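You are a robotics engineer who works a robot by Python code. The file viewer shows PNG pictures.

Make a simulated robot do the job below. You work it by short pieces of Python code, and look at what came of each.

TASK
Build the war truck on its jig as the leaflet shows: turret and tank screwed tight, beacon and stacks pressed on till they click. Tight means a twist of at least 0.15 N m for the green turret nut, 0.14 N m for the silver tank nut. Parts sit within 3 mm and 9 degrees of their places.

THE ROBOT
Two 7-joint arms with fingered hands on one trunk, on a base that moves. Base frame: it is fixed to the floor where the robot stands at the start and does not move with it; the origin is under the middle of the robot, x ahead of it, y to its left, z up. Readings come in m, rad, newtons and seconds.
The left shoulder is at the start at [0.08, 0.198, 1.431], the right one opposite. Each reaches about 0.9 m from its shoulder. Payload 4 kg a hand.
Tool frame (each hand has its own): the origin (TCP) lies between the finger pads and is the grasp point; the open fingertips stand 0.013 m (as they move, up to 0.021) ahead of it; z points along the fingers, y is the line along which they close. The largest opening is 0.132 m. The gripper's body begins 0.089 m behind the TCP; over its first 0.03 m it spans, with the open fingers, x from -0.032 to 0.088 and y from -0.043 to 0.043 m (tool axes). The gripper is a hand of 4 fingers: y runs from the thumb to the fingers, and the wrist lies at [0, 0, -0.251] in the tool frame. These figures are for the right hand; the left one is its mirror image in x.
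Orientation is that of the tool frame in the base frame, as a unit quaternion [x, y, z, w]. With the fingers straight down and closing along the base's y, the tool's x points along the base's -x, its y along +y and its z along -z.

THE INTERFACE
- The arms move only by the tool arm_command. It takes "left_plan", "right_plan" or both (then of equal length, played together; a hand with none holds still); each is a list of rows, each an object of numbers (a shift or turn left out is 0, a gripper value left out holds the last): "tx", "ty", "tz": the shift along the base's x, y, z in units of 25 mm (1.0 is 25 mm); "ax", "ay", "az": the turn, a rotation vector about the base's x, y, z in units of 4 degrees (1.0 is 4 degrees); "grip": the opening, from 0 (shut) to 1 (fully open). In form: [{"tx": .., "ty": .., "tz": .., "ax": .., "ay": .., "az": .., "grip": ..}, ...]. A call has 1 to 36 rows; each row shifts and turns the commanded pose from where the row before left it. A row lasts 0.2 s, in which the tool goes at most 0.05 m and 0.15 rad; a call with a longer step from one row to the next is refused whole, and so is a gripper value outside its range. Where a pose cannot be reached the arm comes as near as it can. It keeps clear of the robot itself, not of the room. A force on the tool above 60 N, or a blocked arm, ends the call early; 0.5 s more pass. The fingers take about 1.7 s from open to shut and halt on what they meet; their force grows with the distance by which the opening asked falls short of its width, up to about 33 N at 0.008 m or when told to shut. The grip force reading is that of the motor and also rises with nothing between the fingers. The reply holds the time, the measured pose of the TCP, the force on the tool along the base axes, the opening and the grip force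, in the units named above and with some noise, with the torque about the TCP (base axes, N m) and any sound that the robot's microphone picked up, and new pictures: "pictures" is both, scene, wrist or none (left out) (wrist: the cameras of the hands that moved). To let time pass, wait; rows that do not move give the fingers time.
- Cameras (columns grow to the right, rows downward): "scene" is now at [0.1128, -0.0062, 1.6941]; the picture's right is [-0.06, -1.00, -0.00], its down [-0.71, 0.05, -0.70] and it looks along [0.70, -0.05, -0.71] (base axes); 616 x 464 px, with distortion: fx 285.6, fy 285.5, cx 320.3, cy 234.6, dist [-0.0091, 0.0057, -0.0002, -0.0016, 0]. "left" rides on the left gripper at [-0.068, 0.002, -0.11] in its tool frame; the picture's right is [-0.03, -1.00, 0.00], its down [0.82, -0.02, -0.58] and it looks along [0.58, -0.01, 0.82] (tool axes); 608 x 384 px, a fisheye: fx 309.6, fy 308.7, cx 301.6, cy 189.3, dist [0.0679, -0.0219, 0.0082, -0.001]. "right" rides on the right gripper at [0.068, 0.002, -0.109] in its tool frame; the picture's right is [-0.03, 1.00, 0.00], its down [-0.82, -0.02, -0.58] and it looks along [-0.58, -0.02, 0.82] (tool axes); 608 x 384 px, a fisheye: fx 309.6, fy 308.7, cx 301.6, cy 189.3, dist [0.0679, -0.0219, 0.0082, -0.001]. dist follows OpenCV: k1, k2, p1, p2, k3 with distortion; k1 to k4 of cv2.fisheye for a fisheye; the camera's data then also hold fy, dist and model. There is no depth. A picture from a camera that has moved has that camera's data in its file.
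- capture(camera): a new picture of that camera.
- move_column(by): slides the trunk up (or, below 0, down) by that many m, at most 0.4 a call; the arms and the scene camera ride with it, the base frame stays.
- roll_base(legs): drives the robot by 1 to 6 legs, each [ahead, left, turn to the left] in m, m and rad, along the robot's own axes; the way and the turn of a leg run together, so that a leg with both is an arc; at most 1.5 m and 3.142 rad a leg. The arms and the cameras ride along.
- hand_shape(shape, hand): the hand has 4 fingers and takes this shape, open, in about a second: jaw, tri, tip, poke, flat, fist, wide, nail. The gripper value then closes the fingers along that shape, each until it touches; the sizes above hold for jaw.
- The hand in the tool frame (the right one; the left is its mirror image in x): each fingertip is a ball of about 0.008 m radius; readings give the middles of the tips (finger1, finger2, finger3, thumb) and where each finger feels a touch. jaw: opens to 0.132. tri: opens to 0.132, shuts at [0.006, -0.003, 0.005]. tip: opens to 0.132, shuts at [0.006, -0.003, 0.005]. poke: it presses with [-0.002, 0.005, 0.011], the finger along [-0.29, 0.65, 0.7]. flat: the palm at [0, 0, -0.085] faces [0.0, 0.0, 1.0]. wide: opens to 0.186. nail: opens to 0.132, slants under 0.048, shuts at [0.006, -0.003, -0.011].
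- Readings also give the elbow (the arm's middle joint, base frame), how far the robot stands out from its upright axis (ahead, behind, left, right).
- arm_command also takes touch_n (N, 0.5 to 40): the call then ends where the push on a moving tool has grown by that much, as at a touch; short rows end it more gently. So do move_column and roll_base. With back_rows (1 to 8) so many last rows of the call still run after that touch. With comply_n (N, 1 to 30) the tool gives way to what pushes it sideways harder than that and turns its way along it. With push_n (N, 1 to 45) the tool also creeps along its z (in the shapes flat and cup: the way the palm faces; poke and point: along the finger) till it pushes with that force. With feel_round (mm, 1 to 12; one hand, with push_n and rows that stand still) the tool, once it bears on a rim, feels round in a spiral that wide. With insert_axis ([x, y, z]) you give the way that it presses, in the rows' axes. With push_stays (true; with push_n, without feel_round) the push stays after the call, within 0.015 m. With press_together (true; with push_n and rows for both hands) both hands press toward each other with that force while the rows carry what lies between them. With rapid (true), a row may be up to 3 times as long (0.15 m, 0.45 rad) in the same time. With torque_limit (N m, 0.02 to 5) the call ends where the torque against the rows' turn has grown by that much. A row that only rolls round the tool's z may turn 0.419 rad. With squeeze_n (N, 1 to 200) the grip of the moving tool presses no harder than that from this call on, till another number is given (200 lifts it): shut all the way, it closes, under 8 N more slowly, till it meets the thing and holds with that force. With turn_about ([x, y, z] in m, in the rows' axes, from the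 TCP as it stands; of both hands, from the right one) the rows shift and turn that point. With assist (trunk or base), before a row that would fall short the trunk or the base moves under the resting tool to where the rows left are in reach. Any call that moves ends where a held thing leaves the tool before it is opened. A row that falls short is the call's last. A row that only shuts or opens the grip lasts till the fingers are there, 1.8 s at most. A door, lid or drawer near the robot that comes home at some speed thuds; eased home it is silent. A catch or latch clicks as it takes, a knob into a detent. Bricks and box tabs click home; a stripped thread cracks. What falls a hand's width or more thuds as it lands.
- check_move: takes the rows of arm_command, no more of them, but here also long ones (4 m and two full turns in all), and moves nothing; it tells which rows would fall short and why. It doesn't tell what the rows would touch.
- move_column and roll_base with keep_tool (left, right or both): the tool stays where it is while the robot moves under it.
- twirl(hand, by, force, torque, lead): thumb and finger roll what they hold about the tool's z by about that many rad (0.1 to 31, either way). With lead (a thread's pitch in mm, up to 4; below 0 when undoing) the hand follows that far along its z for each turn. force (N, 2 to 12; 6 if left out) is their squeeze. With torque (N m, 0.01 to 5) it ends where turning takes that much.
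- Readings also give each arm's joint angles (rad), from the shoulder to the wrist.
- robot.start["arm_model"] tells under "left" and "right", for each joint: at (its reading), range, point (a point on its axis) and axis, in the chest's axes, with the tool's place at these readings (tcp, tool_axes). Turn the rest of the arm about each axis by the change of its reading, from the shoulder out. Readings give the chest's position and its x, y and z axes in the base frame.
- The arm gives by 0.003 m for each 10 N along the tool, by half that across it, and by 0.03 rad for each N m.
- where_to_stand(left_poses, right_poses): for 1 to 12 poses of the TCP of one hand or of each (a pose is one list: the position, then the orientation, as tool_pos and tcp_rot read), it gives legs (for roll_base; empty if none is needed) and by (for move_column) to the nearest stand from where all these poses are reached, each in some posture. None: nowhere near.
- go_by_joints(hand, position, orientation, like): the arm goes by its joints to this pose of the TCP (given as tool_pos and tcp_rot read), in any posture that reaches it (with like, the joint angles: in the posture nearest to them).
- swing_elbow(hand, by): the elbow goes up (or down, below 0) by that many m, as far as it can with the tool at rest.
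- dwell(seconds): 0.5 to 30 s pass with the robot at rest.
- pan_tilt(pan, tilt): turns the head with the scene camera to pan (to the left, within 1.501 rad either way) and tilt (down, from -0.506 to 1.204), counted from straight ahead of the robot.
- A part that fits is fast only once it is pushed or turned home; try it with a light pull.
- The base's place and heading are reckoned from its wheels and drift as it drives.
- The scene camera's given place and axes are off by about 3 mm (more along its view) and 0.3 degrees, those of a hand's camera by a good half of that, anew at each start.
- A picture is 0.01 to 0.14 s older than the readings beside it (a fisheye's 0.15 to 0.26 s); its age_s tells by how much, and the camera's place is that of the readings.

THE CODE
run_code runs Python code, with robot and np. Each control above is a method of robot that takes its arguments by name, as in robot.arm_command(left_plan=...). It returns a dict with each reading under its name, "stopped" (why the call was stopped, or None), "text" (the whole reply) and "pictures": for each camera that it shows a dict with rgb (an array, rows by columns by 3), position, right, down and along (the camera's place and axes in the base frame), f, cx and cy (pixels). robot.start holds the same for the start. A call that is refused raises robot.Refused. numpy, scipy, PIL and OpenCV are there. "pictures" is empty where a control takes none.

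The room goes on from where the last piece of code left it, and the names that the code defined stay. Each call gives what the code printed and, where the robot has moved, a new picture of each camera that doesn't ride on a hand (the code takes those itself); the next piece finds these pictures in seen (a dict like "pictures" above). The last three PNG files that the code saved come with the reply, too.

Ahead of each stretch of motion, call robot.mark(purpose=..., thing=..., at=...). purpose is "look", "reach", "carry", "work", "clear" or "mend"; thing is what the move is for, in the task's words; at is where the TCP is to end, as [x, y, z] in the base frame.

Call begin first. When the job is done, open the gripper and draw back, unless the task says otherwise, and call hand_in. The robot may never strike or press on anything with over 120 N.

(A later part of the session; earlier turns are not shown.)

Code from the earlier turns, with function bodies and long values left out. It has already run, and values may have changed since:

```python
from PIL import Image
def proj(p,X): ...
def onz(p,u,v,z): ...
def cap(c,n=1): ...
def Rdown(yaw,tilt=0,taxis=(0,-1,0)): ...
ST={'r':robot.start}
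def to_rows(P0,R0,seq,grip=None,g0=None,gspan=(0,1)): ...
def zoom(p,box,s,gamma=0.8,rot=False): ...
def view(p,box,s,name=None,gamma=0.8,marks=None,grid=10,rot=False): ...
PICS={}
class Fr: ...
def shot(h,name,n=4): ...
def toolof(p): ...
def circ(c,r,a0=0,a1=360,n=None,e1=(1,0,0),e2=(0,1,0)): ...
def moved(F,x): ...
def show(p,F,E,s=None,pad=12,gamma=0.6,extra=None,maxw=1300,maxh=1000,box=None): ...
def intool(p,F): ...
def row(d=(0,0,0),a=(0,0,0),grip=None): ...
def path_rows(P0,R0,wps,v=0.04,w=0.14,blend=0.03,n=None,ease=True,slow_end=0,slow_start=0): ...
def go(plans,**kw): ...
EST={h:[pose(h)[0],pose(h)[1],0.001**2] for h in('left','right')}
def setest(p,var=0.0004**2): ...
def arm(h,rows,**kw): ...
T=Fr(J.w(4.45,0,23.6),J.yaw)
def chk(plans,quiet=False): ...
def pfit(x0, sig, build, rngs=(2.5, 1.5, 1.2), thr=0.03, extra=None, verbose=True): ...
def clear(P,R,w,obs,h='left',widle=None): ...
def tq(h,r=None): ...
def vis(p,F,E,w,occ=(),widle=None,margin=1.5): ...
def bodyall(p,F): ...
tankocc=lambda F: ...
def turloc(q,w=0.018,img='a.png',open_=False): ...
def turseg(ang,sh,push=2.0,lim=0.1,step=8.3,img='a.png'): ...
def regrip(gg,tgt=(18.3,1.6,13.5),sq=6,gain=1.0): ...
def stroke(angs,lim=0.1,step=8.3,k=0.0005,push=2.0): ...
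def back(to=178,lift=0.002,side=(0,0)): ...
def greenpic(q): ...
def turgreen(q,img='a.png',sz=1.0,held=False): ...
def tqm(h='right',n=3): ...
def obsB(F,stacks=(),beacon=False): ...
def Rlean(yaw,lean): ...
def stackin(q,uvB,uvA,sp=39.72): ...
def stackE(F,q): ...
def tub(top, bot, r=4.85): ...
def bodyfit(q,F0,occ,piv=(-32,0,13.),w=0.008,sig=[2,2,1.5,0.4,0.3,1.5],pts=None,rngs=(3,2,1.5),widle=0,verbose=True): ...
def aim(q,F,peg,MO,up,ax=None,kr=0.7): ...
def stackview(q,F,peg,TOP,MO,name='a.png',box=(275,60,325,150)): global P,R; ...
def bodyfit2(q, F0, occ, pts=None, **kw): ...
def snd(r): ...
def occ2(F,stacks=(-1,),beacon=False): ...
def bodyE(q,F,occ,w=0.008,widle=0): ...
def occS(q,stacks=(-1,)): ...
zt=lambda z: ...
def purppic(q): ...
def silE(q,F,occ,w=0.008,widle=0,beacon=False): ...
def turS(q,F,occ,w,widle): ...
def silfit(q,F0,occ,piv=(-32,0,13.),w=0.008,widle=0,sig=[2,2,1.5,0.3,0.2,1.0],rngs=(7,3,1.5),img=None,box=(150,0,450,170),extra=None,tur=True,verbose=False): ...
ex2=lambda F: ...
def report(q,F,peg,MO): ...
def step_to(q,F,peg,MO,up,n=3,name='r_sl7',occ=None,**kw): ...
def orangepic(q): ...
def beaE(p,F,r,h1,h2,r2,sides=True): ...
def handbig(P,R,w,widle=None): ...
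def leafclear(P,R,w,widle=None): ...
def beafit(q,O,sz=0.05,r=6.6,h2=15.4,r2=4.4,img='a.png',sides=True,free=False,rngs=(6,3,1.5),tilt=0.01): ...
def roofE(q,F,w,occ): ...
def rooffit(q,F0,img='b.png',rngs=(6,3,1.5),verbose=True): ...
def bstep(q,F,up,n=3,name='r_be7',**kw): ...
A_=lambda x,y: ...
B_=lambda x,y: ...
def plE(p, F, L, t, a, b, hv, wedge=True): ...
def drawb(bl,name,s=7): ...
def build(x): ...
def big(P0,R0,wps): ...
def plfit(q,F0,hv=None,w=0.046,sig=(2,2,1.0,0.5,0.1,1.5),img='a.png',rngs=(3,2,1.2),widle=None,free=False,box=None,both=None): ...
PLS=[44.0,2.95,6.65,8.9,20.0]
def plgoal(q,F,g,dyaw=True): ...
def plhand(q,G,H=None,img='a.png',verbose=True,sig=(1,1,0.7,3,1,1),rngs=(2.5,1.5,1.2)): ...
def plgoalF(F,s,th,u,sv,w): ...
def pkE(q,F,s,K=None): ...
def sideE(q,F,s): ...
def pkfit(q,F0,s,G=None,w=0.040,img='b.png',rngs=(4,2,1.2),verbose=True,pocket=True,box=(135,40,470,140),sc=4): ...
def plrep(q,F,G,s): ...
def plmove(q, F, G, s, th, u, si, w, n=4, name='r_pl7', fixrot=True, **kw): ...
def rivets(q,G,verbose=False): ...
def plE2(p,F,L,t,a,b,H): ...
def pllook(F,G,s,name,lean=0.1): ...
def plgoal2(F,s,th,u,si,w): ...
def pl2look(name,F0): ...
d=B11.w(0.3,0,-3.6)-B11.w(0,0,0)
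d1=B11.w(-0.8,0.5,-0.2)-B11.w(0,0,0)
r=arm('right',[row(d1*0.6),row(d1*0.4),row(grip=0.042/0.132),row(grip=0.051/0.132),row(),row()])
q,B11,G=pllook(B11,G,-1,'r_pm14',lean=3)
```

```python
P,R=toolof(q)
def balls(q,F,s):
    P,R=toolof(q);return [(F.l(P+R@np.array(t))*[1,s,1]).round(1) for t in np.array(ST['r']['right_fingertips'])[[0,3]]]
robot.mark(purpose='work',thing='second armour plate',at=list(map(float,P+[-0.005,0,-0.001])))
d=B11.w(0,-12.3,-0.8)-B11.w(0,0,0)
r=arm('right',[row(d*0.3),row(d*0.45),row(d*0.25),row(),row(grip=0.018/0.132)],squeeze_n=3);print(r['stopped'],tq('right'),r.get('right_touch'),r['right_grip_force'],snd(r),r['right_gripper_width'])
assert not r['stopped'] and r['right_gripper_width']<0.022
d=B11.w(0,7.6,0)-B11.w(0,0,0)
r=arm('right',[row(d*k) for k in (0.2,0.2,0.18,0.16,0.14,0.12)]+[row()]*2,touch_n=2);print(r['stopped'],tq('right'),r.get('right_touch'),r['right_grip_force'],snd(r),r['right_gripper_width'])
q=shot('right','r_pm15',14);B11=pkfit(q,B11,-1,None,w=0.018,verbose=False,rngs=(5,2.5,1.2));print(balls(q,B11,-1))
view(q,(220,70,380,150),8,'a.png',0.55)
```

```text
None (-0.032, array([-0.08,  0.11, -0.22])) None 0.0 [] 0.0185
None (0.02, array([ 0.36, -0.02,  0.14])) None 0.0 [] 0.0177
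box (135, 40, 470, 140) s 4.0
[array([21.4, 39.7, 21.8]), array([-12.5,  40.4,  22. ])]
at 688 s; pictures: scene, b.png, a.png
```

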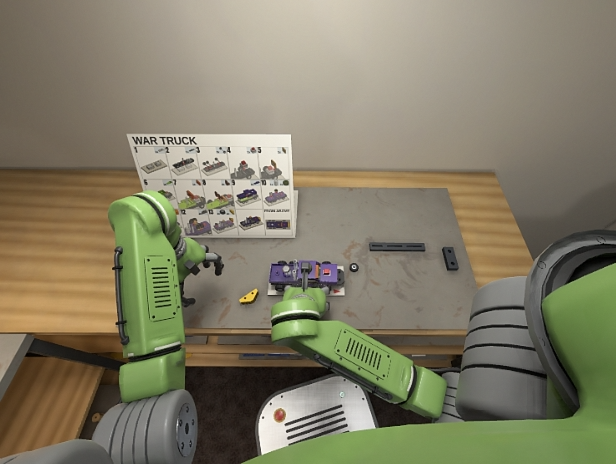

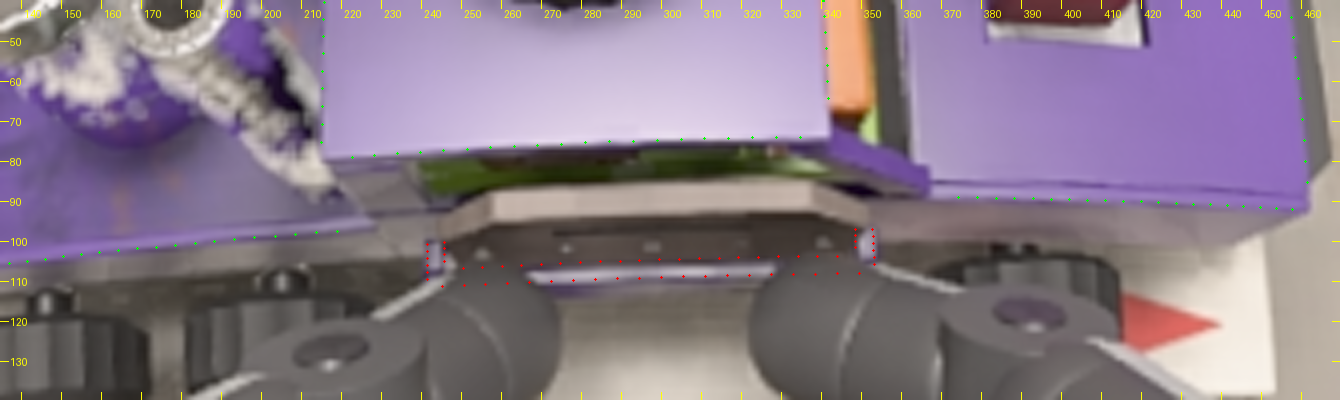

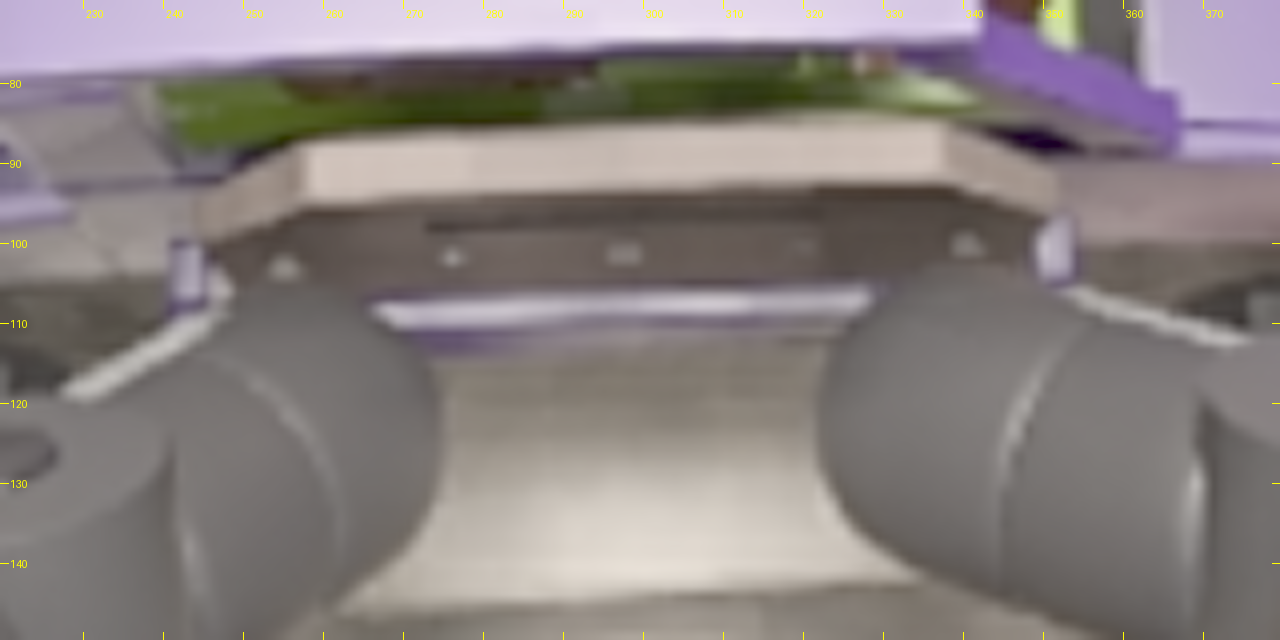

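```python
USEBOT=False
Fs=plgoalF(B11,-1,0,4.9,27.6,0)
S_old=list(PLS)
Ff,x=plfit(q,Fs,hv=14,w=0.018,sig=(2,2,3,4,1,1),rngs=(3,2,1.2),img='a.png');print('top centre in B',B11.l(Ff.O),(B11.R.T@Ff.R[:,2]).round(3),(B11.R.T@Ff.R[:,0]).round(3))
print([k for k in PICS if 'leaf' in k.lower() or k.startswith('s_') or k.startswith('L')])
print(list(PICS.keys())[:60])
import glob;print(sorted(glob.glob('*.png')))
```

```text
box (222, 62, 372, 124) s 7.0
top centre in B [  5.3479 -27.7938  27.8175] [ 0.012 -0.005  1.   ] [ 1.     0.008 -0.012]
['L1', 'LA', 'LB', 's_t9', 's_t10', 's_11', 's_12', 's_13', 's_14']
['R1', 'L1', 'LA', 'LB', 'r_hi', 'l_hi', 'r_ch1', 'l_ax1', 'r_ch2', 'r_ch3', 'r_j1', 'r_j2', 'l_ax2', 'r_en1', 'l_ax3', 'l_ax4', 'l_ax5', 'l_p1', 'l_p1b', 'l_a2', 'l_p2', 'l_p2b', 'l_a3', 'l_p3', 'r_en2', 'l_p3b', 'l_d1', 'r_en3', 'r_en4', 'r_p1', 'r_p1b', 'r_p1c', 'r_r1', 'r_r2', 'r_r3', 'r_r4', 'r_p2', 'r_p2b', 'r_p2c', 'r_p2d', 'r_p2e', 'r_p2f', 'r_p2g', 'r_p2h', 'r_p2i', 'r_k0', 'l_d2', 'r_k1', 'r_k2', 'r_k3', 'r_p3', 'r_p3b', 'r_p3c', 'l_d3', 'r_s1', 'l_d4', 'l_p4', 'l_p4b', 'l_p4c', 'l_p4d']
['a.png', 'b.png', 'c.png', 'l.png', 'left.png', 'r.png', 'right.png', 's.png', 's0.png', 's1.png', 's2.png', 't1.png', 't2.png']
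at 688 s; pictures: a.png
```

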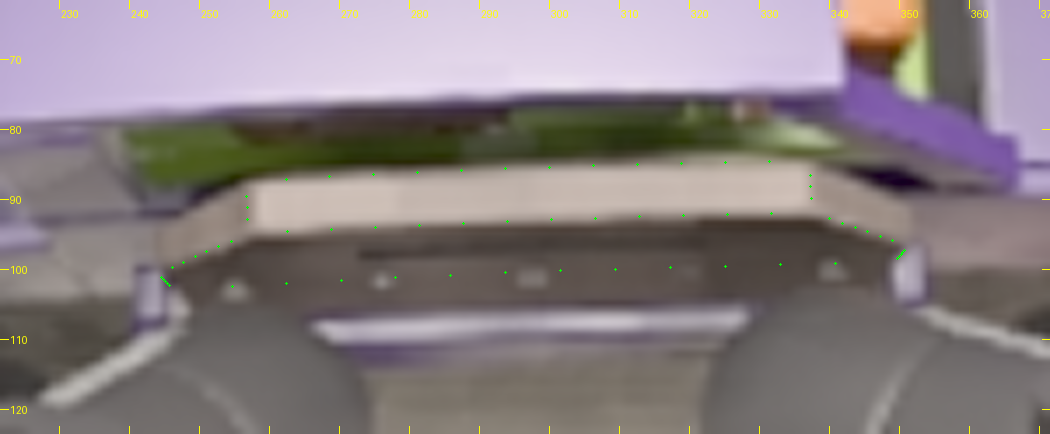

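```python
ims=[view(PICS[k],(0,0,608,384),2,None,0.9,grid=50) for k in ('LA','LB')];ims[0].save('a.png');ims[1].save('b.png')
s=cap('scene',10);view(s,(120,125,400,315),5,'c.png',0.8,grid=20)
```

```text
at 688 s; pictures: a.png, b.png, c.png
```

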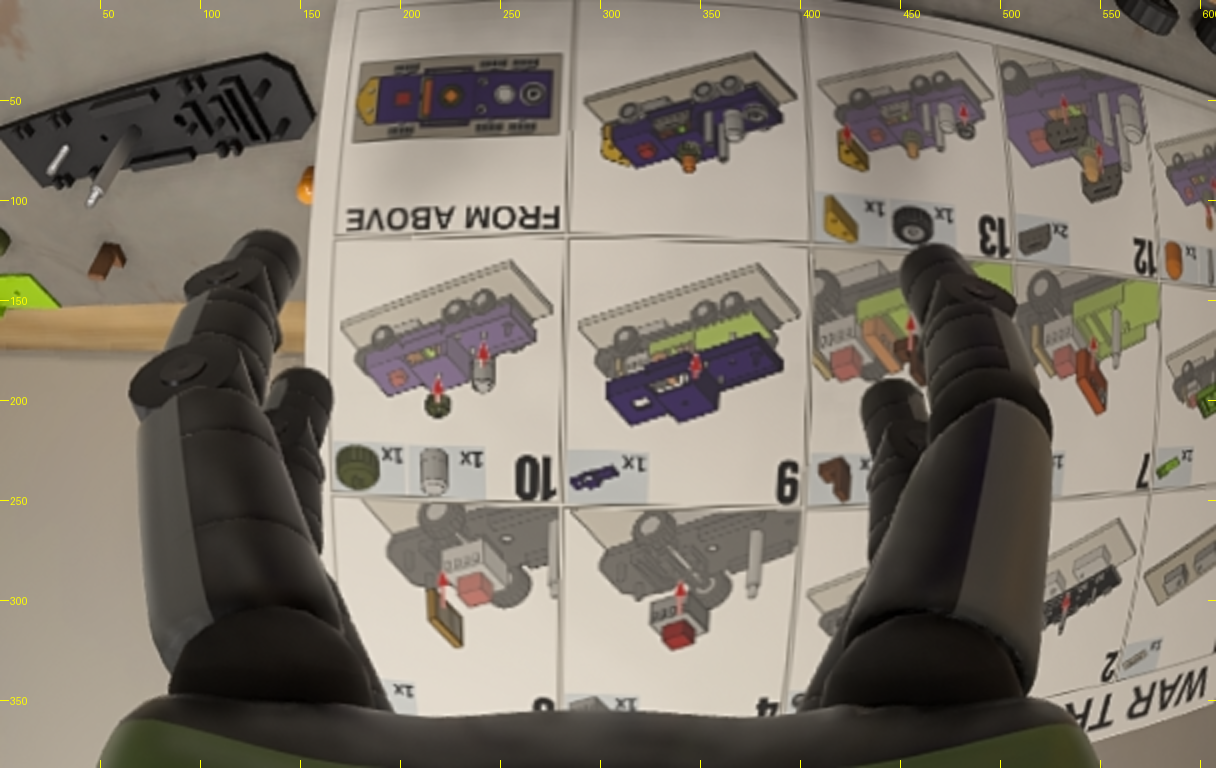

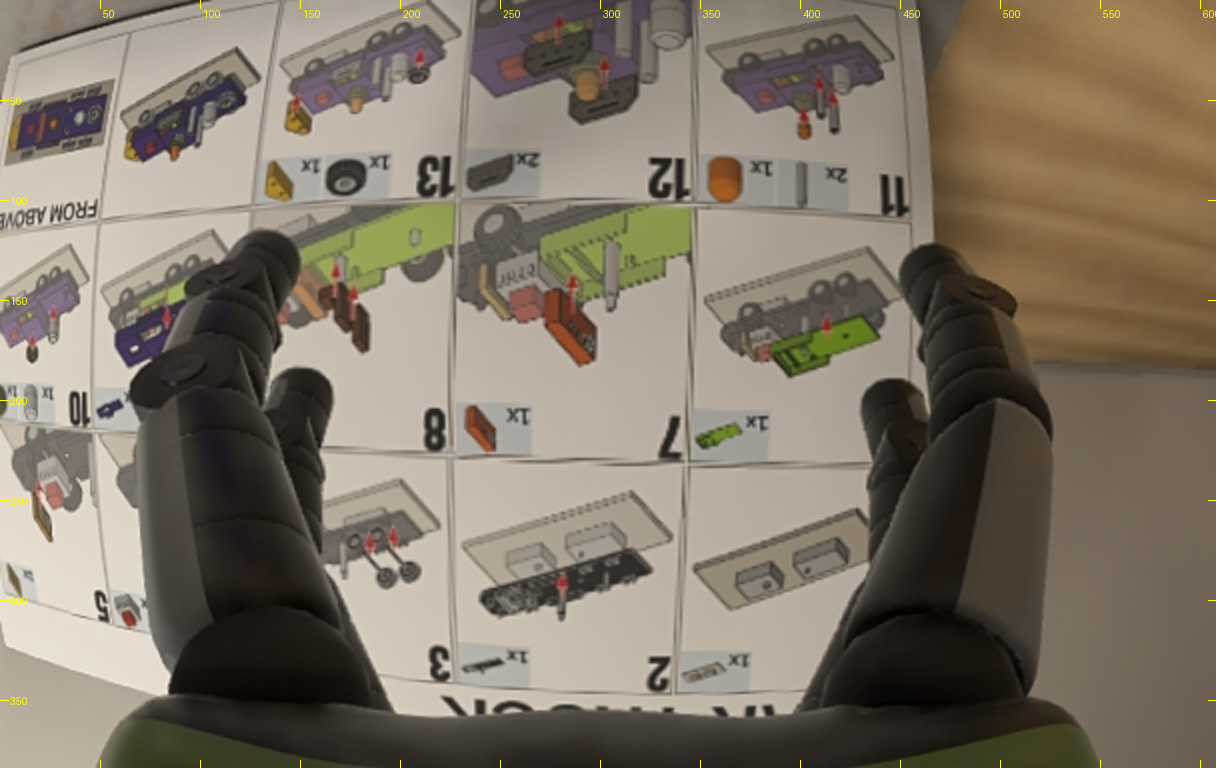

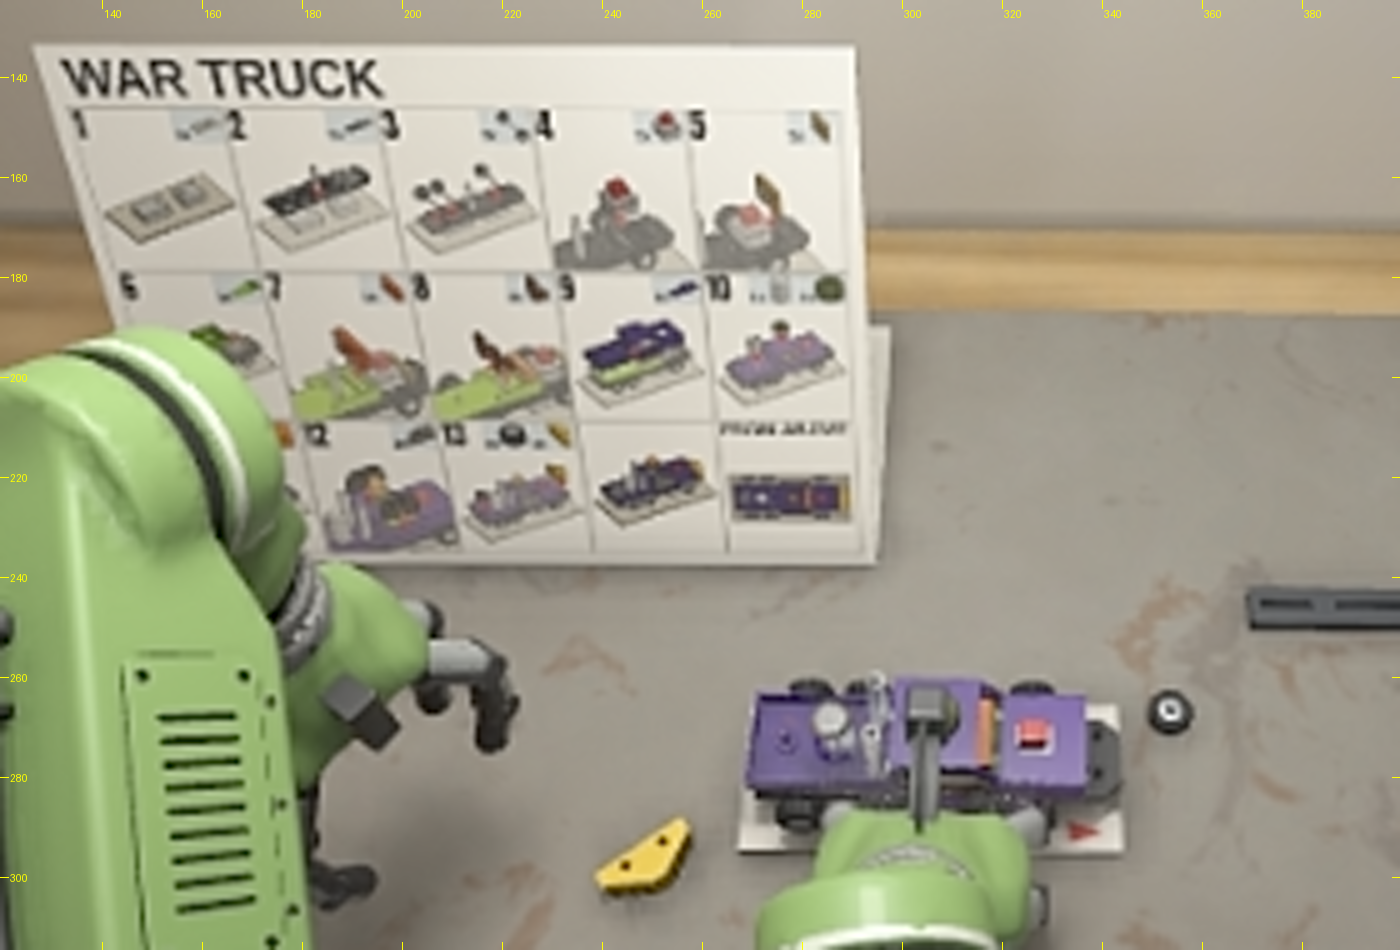

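```python
def rv(k,box,s,g=0.9):
    p=PICS[k];a=zoom(p,box,s,g);return Image.fromarray(a).rotate(180)
a=rv('LA',(395,10,510,135),7);b=rv('LB',(125,0,235,105),8);c=rv('LA',(170,15,410,110),5.5)
W=Image.new('RGB',(a.width+b.width,max(a.height,b.height)),(255,255,255));W.paste(a,(0,0));W.paste(b,(a.width,0));W.save('a.png');c.save('b.png')
# pictures that show the ram and spare wheel
def near(X):
    out=[]
    for k,p in PICS.items():
        try:
            uv=proj(p,np.array([X]))[0];H,Wd=p['rgb'].shape[:2];d=np.linalg.norm(p['position']-X)
            if 30<uv[0]<Wd-30 and 20<uv[1]<H-20 and (X-p['position'])@p['along']>0: out.append((round(d,3),k,uv.round().tolist()))
        except Exception as e: pass
    return sorted(out)
print(near(np.array([0.565,0.035,0.822]))[:25]);print(near(np.array([0.663,-0.252,0.818]))[:25])
```

```text
[(np.float64(0.211), 'l_b2', [94.0, 217.0]), (np.float64(0.211), 'l_b3', [94.0, 217.0]), (np.float64(0.225), 'l_t12', [465.0, 128.0]), (np.float64(0.225), 'r_s9', [549.0, 46.0]), (np.float64(0.226), 'r_sk8', [500.0, 35.0]), (np.float64(0.226), 'r_sk9', [499.0, 35.0]), (np.float64(0.227), 'l_t11', [466.0, 131.0]), (np.float64(0.227), 'l_t8', [467.0, 124.0]), (np.float64(0.227), 'r_sk10', [500.0, 34.0]), (np.float64(0.228), 'l_d4', [304.0, 305.0]), (np.float64(0.228), 'r_s8', [542.0, 45.0]), (np.float64(0.228), 'r_sk7', [497.0, 32.0]), (np.float64(0.229), 'r_s6', [544.0, 47.0]), (np.float64(0.229), 'r_s7', [544.0, 46.0]), (np.float64(0.23), 'l_d3', [302.0, 302.0]), (np.float64(0.231), 'r_s5', [544.0, 45.0]), (np.float64(0.232), 'r_sk6', [497.0, 31.0]), (np.float64(0.239), 'r_sk11', [493.0, 24.0]), (np.float64(0.239), 'r_sk5', [491.0, 33.0]), (np.float64(0.24), 'r_pm15', [54.0, 168.0]), (np.float64(0.24), 'r_sk12', [493.0, 24.0]), (np.float64(0.24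), 'r_sk13', [492.0, 26.0]), (np.float64(0.241), 'r_pm14', [55.0, 176.0]), (np.float64(0.242), 'r_pm12', [61.0, 176.0]), (np.float64(0.242), 'r_pm13', [57.0, 175.0])]
[(np.float64(0.197), 'r_p2h', [375.0, 185.0]), (np.float64(0.197), 'r_p2i', [375.0, 185.0]), (np.float64(0.201), 'r_p2g', [371.0, 182.0]), (np.float64(0.202), 'l_p3b', [365.0, 224.0]), (np.float64(0.203), 'l_p4b', [476.0, 52.0]), (np.float64(0.203), 'l_p4c', [473.0, 54.0]), (np.float64(0.203), 'l_p4d', [473.0, 53.0]), (np.float64(0.203), 'r_p2b', [371.0, 179.0]), (np.float64(0.203), 'r_p2c', [370.0, 182.0]), (np.float64(0.203), 'r_p2d', [369.0, 182.0]), (np.float64(0.204), 'r_p2e', [369.0, 182.0]), (np.float64(0.205), 'r_p2', [372.0, 176.0]), (np.float64(0.206), 'r_p2f', [368.0, 180.0]), (np.float64(0.212), 'l_p3', [357.0, 216.0]), (np.float64(0.212), 'l_p4', [466.0, 54.0]), (np.float64(0.214), 'r_en1', [388.0, 66.0]), (np.float64(0.219), 'r_pl10', [108.0, 139.0]), (np.float64(0.219), 'r_pl11', [108.0, 139.0]), (np.float64(0.219), 'r_pl13', [112.0, 146.0]), (np.float64(0.22), 'r_pl12', [104.0, 139.0]), (np.float64(0.222), 'r_pl8', [114.0, 131.0]), (np.float64(0.222), 'r_pl9', [112.0, 132.0]), (np.float64(0.224), 'r_pl14', [99.0, 144.0]), (np.float64(0.226), 'r_pl7', [115.0, 134.0]), (np.float64(0.227), 'r_pl15', [95.0, 145.0])]
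at 688 s; pictures: a.png, b.png
```

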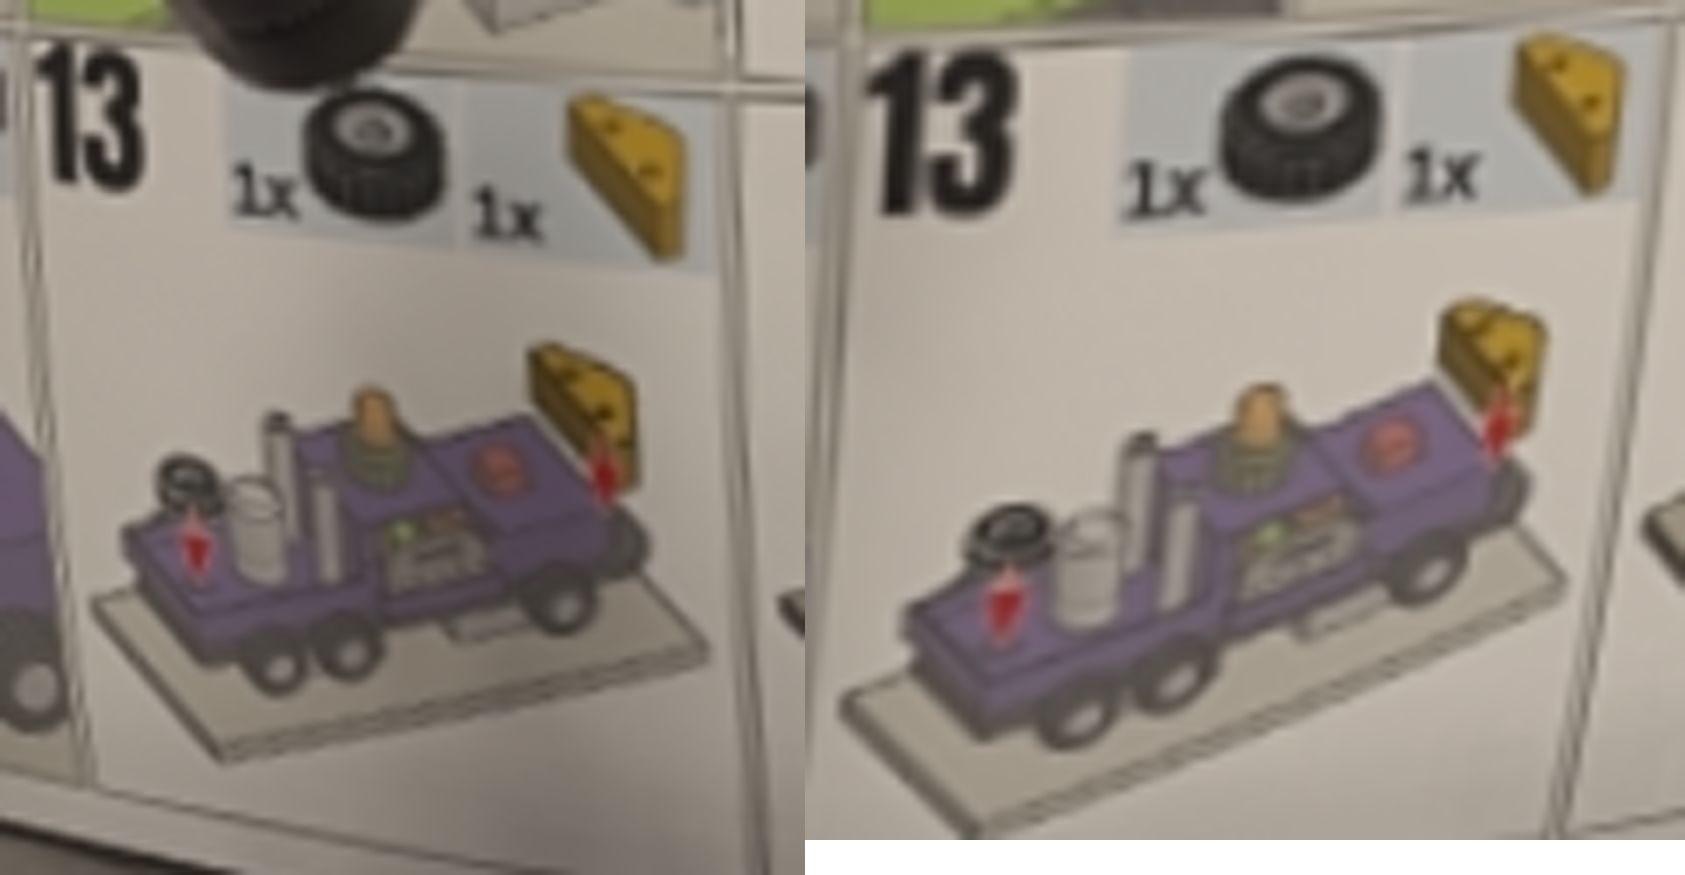

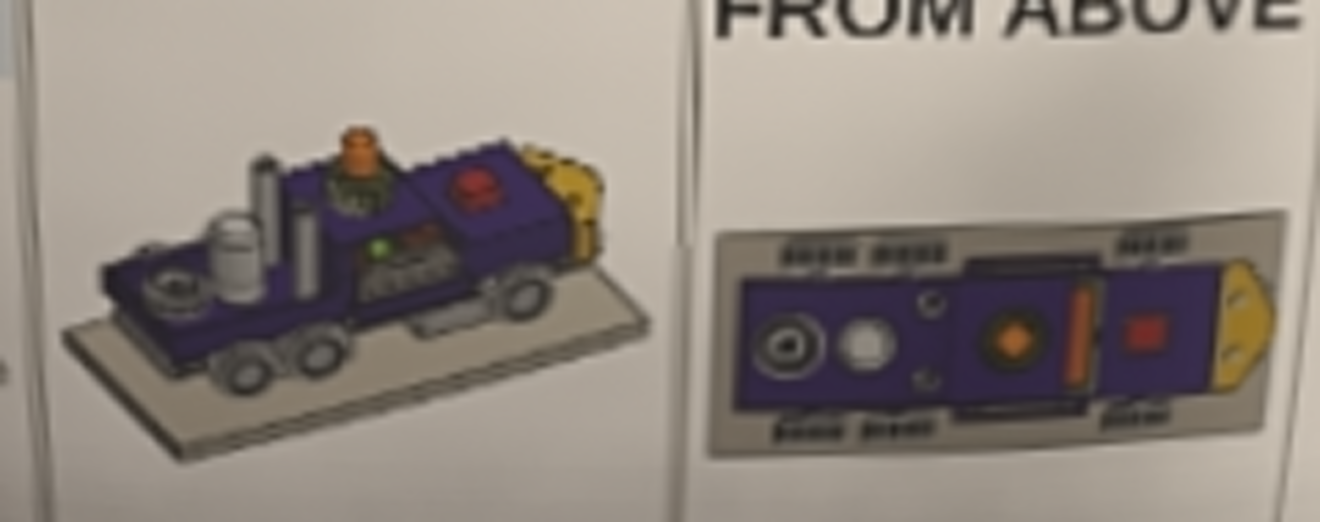

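```python
ims=[]
X=np.array([0.663,-0.252,0.818])
for k in ['r_p2h','r_en1','r_pl16','r_pm15','l_p3b','r_pl6']:
    p=PICS[k];u,v=proj(p,np.array([X]))[0].round().astype(int);box=(max(0,u-30),max(0,v-30),max(0,u-30)+60,max(0,v-30)+60)
    ims.append(view(p,box,7,None,0.5))
W=Image.new('RGB',(420*3,840))
for i,im in enumerate(ims): W.paste(im,((i%3)*420,(i//3)*420))
W.save('a.png')
ims=[]
X=B11.w(-81.9,0,10)
print(near(X)[:30])
```

```text
[(np.float64(0.106), 'l_p2b', [317.0, 30.0]), (np.float64(0.112), 'l_p1b', [308.0, 121.0]), (np.float64(0.116), 'l_p2', [305.0, 28.0]), (np.float64(0.126), 'l_p1', [309.0, 109.0]), (np.float64(0.153), 'r_pl15', [457.0, 38.0]), (np.float64(0.154), 'r_pl14', [465.0, 37.0]), (np.float64(0.155), 'r_pl16', [456.0, 30.0]), (np.float64(0.156), 'r_s19', [448.0, 81.0]), (np.float64(0.157), 'r_s16', [445.0, 76.0]), (np.float64(0.158), 'l_tk8', [258.0, 136.0]), (np.float64(0.158), 'r_s14', [442.0, 75.0]), (np.float64(0.158), 'r_s15', [450.0, 77.0]), (np.float64(0.158), 'r_s17', [444.0, 76.0]), (np.float64(0.159), 'l_tk14', [259.0, 137.0]), (np.float64(0.16), 'l_t12', [336.0, 142.0]), (np.float64(0.16), 'l_tk10', [256.0, 136.0]), (np.float64(0.16), 'l_tk13', [259.0, 137.0]), (np.float64(0.16), 'l_tk7', [258.0, 136.0]), (np.float64(0.16), 'r_pl13', [483.0, 43.0]), (np.float64(0.16), 'r_s18', [444.0, 77.0]), (np.float64(0.161), 'l_t14', [271.0, 145.0]), (np.float64(0.161), 'l_t17', [292.0, 154.0]), (np.float64(0.161), 'l_t8', [338.0, 139.0]), (np.float64(0.161), 'l_tk11', [257.0, 137.0]), (np.float64(0.161), 'l_tk12', [256.0, 138.0]), (np.float64(0.161), 'l_tk5', [255.0, 134.0]), (np.float64(0.161), 'l_tk6', [258.0, 134.0]), (np.float64(0.161), 'l_tk9', [258.0, 135.0]), (np.float64(0.161), 'r_s9', [449.0, 141.0]), (np.float64(0.162), 'l_t11', [338.0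, 147.0])]
at 688 s; pictures: a.png
```

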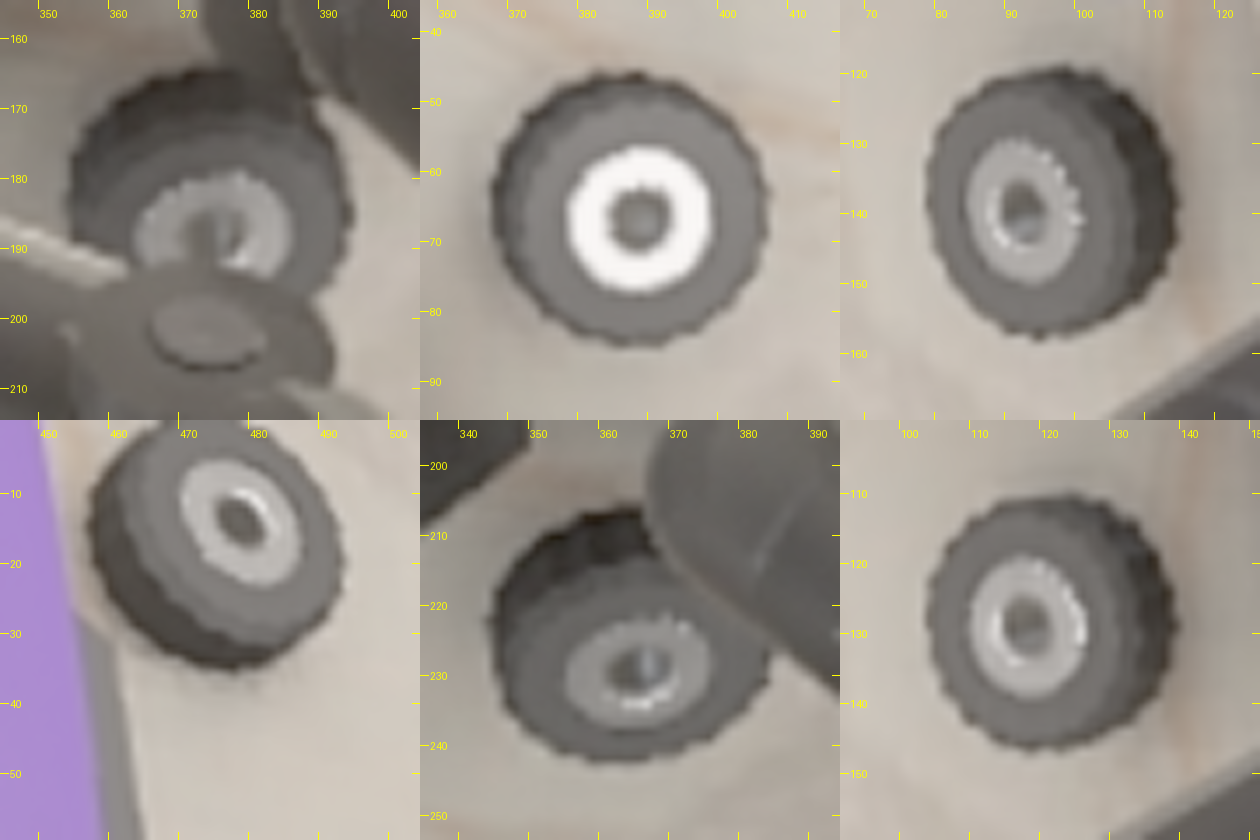

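```python
WH=dict(rh=6.65,ri=2.9,R=12.45,c=1.3,H=10.3)
def whE(p,F,K=None,hole=True):
    K=K or WH;c=F.l(p['position']);a=np.degrees(np.arctan2(c[1],c[0]))
    E=[circ((0,0,0),K['rh'],n=36),circ((0,0,-K['c']),K['R'],a+100,a+260,n=30),circ((0,0,-K['H']+K['c']),K['R'],a-80,a+80,n=30)]
    if hole: E+=[circ((0,0,0),K['ri'],a-60,a+60,n=8)]
    return np.vstack(E)
ks=['r_en1','r_pl16','r_pm15','r_pl6','r_pl10','l_p3b']
c0={'r_en1':(388.7,66.5),'r_pl16':(92.7,139.5),'r_pm15':(478.5,14),'r_pl6':(118,128.6),'l_p3b':(365.5,229.5)}
ks=list(c0);Fs0=[Fr(np.array(onz(PICS[k],*c0[k],0.823)).ravel(),R=np.eye(3)) for k in ks];print([F.O for F in Fs0])
def build(x):
    K=dict(rh=x[0],ri=x[1],R=x[2],c=1.3,H=x[3]);return [(PICS[k],moved(F,np.r_[x[4+3*i:7+3*i],0,0,0]),whE(PICS[k],F,K)) for i,(k,F) in enumerate(zip(ks,Fs0))]
x=pfit(np.r_[6.65,2.9,12.45,10.3,np.zeros(15)],[1,1,1,2]+[1,1,1]*5,build,thr=0.02)
ims=[show(p,F,E,s=8,pad=6).resize((420,420)) for p,F,E in build(x)]
W=Image.new('RGB',(420*3,840))
for i,im in enumerate(ims): W.paste(im,((i%3)*420,(i//3)*420))
W.save('a.png');print([F.O for p,F,E in build(x)])
```

```text
[array([ 0.6622, -0.2515,  0.823 ]), array([ 0.6616, -0.2512,  0.823 ]), array([ 0.6619, -0.2513,  0.823 ]), array([ 0.6615, -0.2523,  0.823 ]), array([ 0.6624, -0.2524,  0.823 ])]
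x [ 6.57  3.15 12.74  9.53  0.48 -0.33 -0.26  0.19 -0.24  0.11 -0.11 -0.13  0.41  0.48 -0.26 -0.34  0.02  0.33  0.59] 
sd [0.04 0.09 0.05 0.18 0.24 0.13 0.72 0.1  0.48 0.61 0.36 0.43 0.61 0.09 0.43 0.67 0.19 0.49 0.54] ['104/104 med 0.17', '104/104 med 0.16', '93/104 med 0.16', '104/104 med 0.17', '98/104 med 0.16']
box (361, 39, 413, 91) s 8.0
box (72, 112, 120, 164) s 8.0
box (450, 0, 499, 41) s 8.0
box (97, 103, 145, 153) s 8.0
box (338, 199, 391, 248) s 8.0
[array([ 0.6627, -0.2519,  0.8227]), array([ 0.6617, -0.2514,  0.8231]), array([ 0.6617, -0.2514,  0.8234]), array([ 0.662 , -0.2525,  0.8227]), array([ 0.6625, -0.252 ,  0.8236])]
at 688 s; pictures: a.png
```

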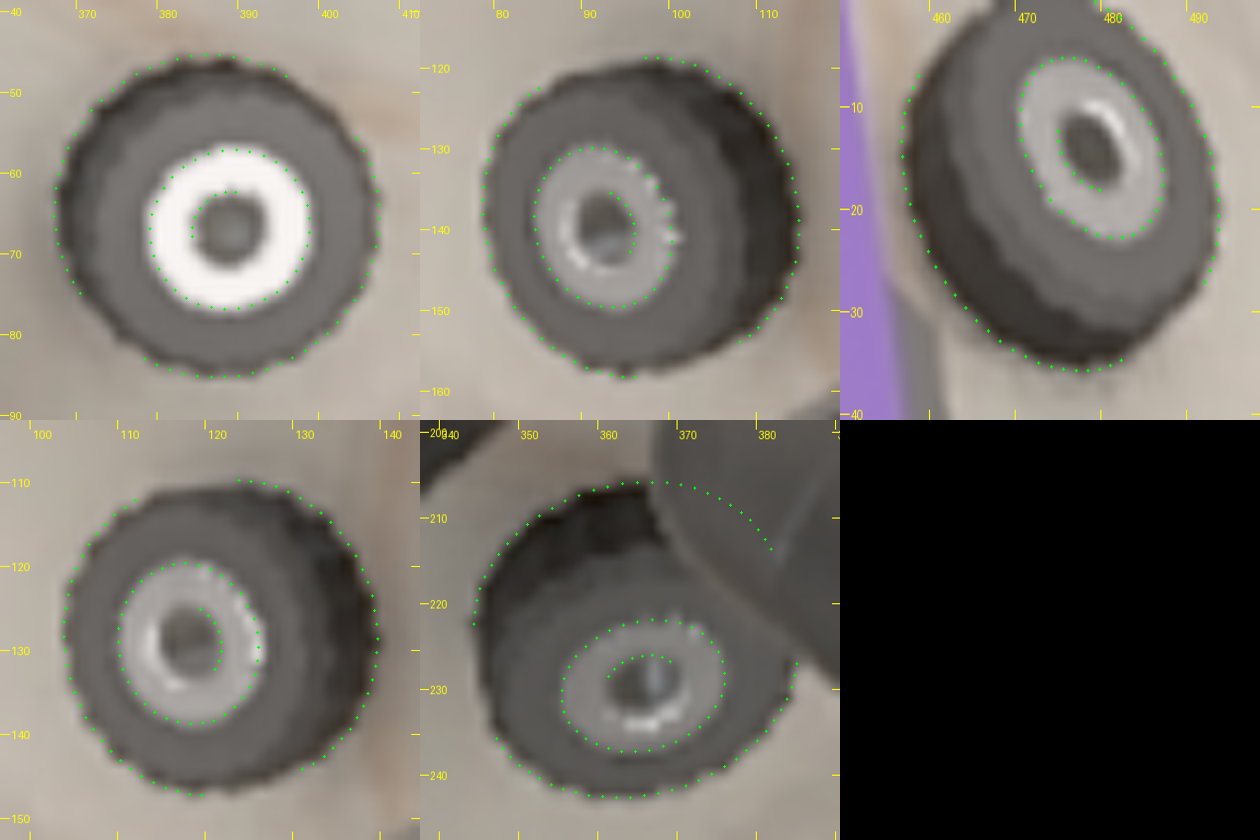

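```python
WH=dict(rh=6.57,ri=3.1,R=12.7,c=1.3,H=9.6)
W0=Fr(np.array([0.662,-0.2518,0.823]),R=np.eye(3))
print('jig corners in T',[T.l(np.array(onz(s,u,v,0.817)).ravel()).round(0) for u,v in [(343,265.5),(344.3,294.8),(267.2,294.8)]])
print('chassis nose in B',[B11.l(np.array(onz(s,u,v,0.8505)).ravel()).round(0) for u,v in [(337,268.5),(343.8,273),(344,281),(338,285)]], B11.O, B11.yaw)
def obsAll(F):
    o=obsB(F,(1,-1),True);o['nose']=(F,(70,-24,-10),(100,24,4))
    for s_ in(1,-1):
        o['plate%d'%s_]=(F,(-20,min(25*s_,32*s_),-1),(30,max(25*s_,32*s_),27.7))
        for u in(49.5,-40.2,-71.7): o['wh%d%d'%(u,s_)]=(F,'cv',(u,-5.8),12.7,(min(29*s_,40.5*s_),max(29*s_,40.5*s_)))
    o['jig']=(T,(-104,-43,-34),(101,43,-27));return o
ob=obsAll(B11)
for psi in (-40,-20,-10,0,10,20,30,45,60):
    Rg=Rdown(psi);Pg=W0.O+[0,0,-0.0015]-Rg@np.array([0.0182,0.001,0.005])
    c=clear(Pg,Rg,0.031,ob,'right');print(psi,Pg.round(3),sorted(c.items(),key=lambda a:a[1])[:3])
ims=[]
for k,box in [('r_pl15',(430,10,500,70)),('r_pm9',(100,30,170,90)),('r_pm15',(90,20,160,80))]:
    ims.append(view(PICS[k],box,7,None,0.6))
W=Image.new('RGB',(490*3,420))
for i,im in enumerate(ims): W.paste(im,(i*490,0))
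W.save('a.png')
```

```text
jig corners in T [array([ 98.,  48., -29.]), array([ 98., -41., -29.]), array([-111.,  -41.,  -29.])]
chassis nose in B [array([76., 24., -4.]), array([95., 11., -5.]), array([ 95., -12.,  -4.]), array([ 79., -24.,  -4.])] [ 0.6173 -0.1254  0.8523] -89.4477723489761
-40 [ 0.675 -0.264  0.826] [('jig', 9.4), ('nose', 31.3), ('wh491', 34.7)]
-20 [ 0.679 -0.259  0.826] [('jig', 2.1), ('nose', 21.7), ('wh491', 22.4)]
-10 [ 0.68  -0.256  0.826] [('jig', -0.6), ('hood', 15.0), ('nose', 15.8)]
0 [ 0.68  -0.253  0.826] [('jig', -1.3), ('hood', 7.5), ('nose', 9.0)]
10 [ 0.68  -0.25   0.826] [('jig', -1.2), ('hood', 0.9), ('nose', 2.1)]
20 [ 0.679 -0.247  0.826] [('nose', -4.6), ('hood', -2.3), ('jig', -0.4)]
30 [ 0.678 -0.244  0.826] [('nose', -10.9), ('hood', 0.2), ('jig', 0.8)]
45 [ 0.676 -0.24   0.826] [('nose', -11.1), ('jig', 0.7), ('hood', 1.0)]
60 [ 0.672 -0.237  0.826] [('hood', -12.0), ('nose', -7.3), ('jig', -5.3)]
at 688 s; pictures: a.png
```

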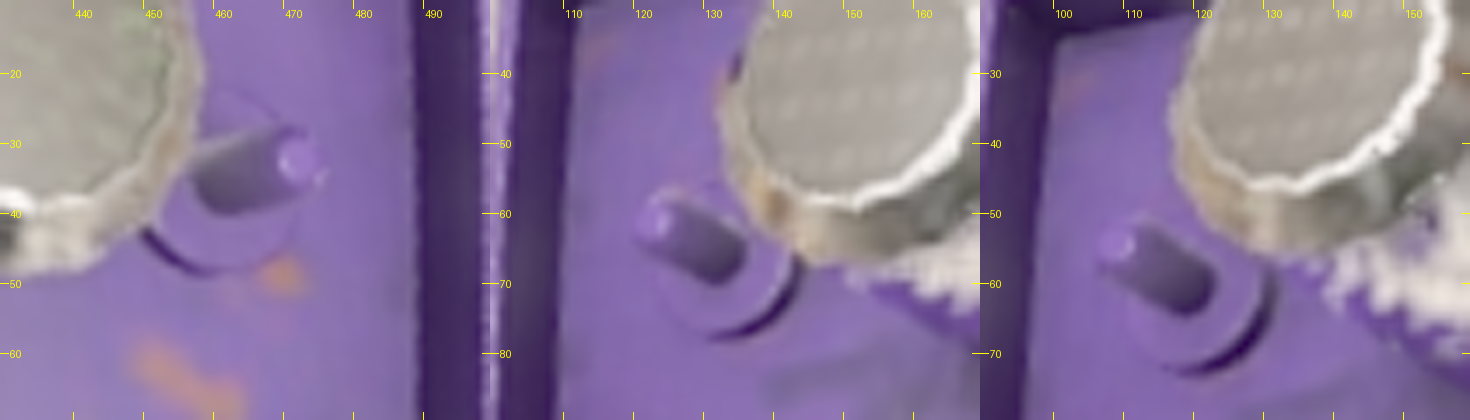

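```python
setest(q);P,R,_=EST['right']
ob['jig']=(T,(-112,-43,-34),(101,48,-27))
Rg=Rdown(-38);PW=np.array([0.0182,0.001,0.005]);Pg=W0.O+[0,0,-0.0015]-Rg@PW;Ppre=Pg+[0,0,0.014]
wps=[(P+[-0.012,-0.003,0.022],R),(P+[0.0,-0.04,0.065],Rlean(158,20)),(np.array([0.625,-0.225,0.935]),Rlean(85,6)),(np.array([0.674,-0.26,0.895]),Rdown(-5)),(Ppre+[0,0,0.015],Rg),(Ppre,Rg)]
seq=path_rows(P,R,wps,v=0.04,w=0.147,blend=0.025,slow_start=0.02,slow_end=0.03)
print([ (min(clear(Pp,Rp,0.018 if i<len(seq)*0.5 else 0.032,ob,'right').items(),key=lambda a:a[1])) for i,(Pp,Rp) in enumerate(seq)])
print(sorted(clear(Pg,Rg,0.031,ob,'right').items(),key=lambda a:a[1])[:3])
rows=to_rows(P,R,seq,0.032/0.132,gspan=(0.5,1))+[row()]*2;print(len(rows),chk({'right':rows}))
```

```text
[('plate-1', 1.3), ('plate-1', 14.9), ('cab', 21.3), ('cab', 28.4), ('beacon', 33.8), ('cab', 35.1), ('cab', 33.0), ('beacon', 29.9), ('beacon', 31.0), ('beacon', 36.7), ('hood', 45.4), ('hood', 45.0), ('hood', 44.2), ('hood', 42.6), ('hood', 40.6), ('hood', 37.6), ('hood', 34.6), ('hood', 31.4), ('hood', 28.8), ('hood', 28.7), ('hood', 31.5), ('nose', 32.2), ('nose', 27.7), ('nose', 24.1), ('nose', 21.6), ('nose', 20.3), ('nose', 20.9), ('nose', 25.1), ('jig', 15.4), ('jig', 13.3)]
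[('jig', 5.6), ('nose', 30.4), ('wh491', 33.4)]
32 every row is in reach
at 688 s; pictures: scene
```

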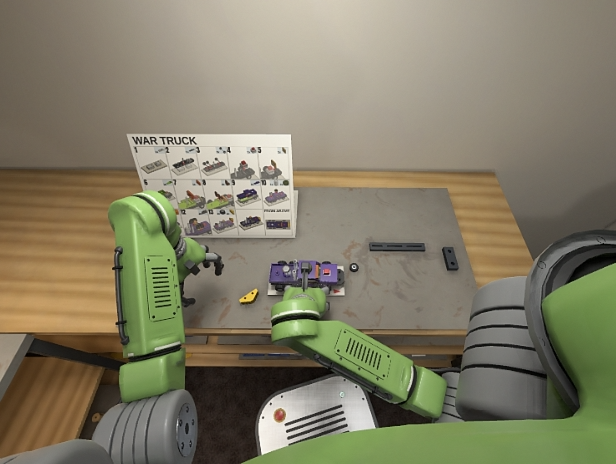

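```python
robot.mark(purpose='reach',thing='spare wheel',at=list(map(float,Pg)))
r=go({'right':rows});print(r['stopped'],tq('right'),snd(r),r['right_gripper_width'])
def whfit(q,F0,w,sig=(2,2,1.0,0.01,0.01),rngs=(5,3,1.5,1.2),img='a.png',margin=0.5,verbose=False):
    E=vis(q,F0,whE(q,F0),w,margin=margin)
    x=pfit(np.zeros(6),list(sig)+[0.001],lambda x:[(q,moved(F0,x),E)],rngs=rngs,thr=0.02,verbose=verbose);F=moved(F0,x)
    if img: show(q,F,E,s=8,pad=25).save(img)
    G=intool(q,F);print('wheel top centre in tool',(G.O*1000).round(2),'axis',G.R[:,2].round(3),'base',F.O)
    return F,G
q=shot('right','r_w1',12);W1,G=whfit(q,W0,0.032);view(q,(0,0,608,384),2,'b.png',0.7,grid=50)
```

```text
None (-0.037, array([ 0.35, -0.09, -0.13])) [] 0.0313
box (247, 52, 353, 161) s 8.0
wheel top centre in tool [18.33  1.58 17.23] axis [ 0.003 -0.005 -1.   ] base [ 0.6623 -0.2523  0.8225]
at 695 s; pictures: scene, a.png, b.png
```

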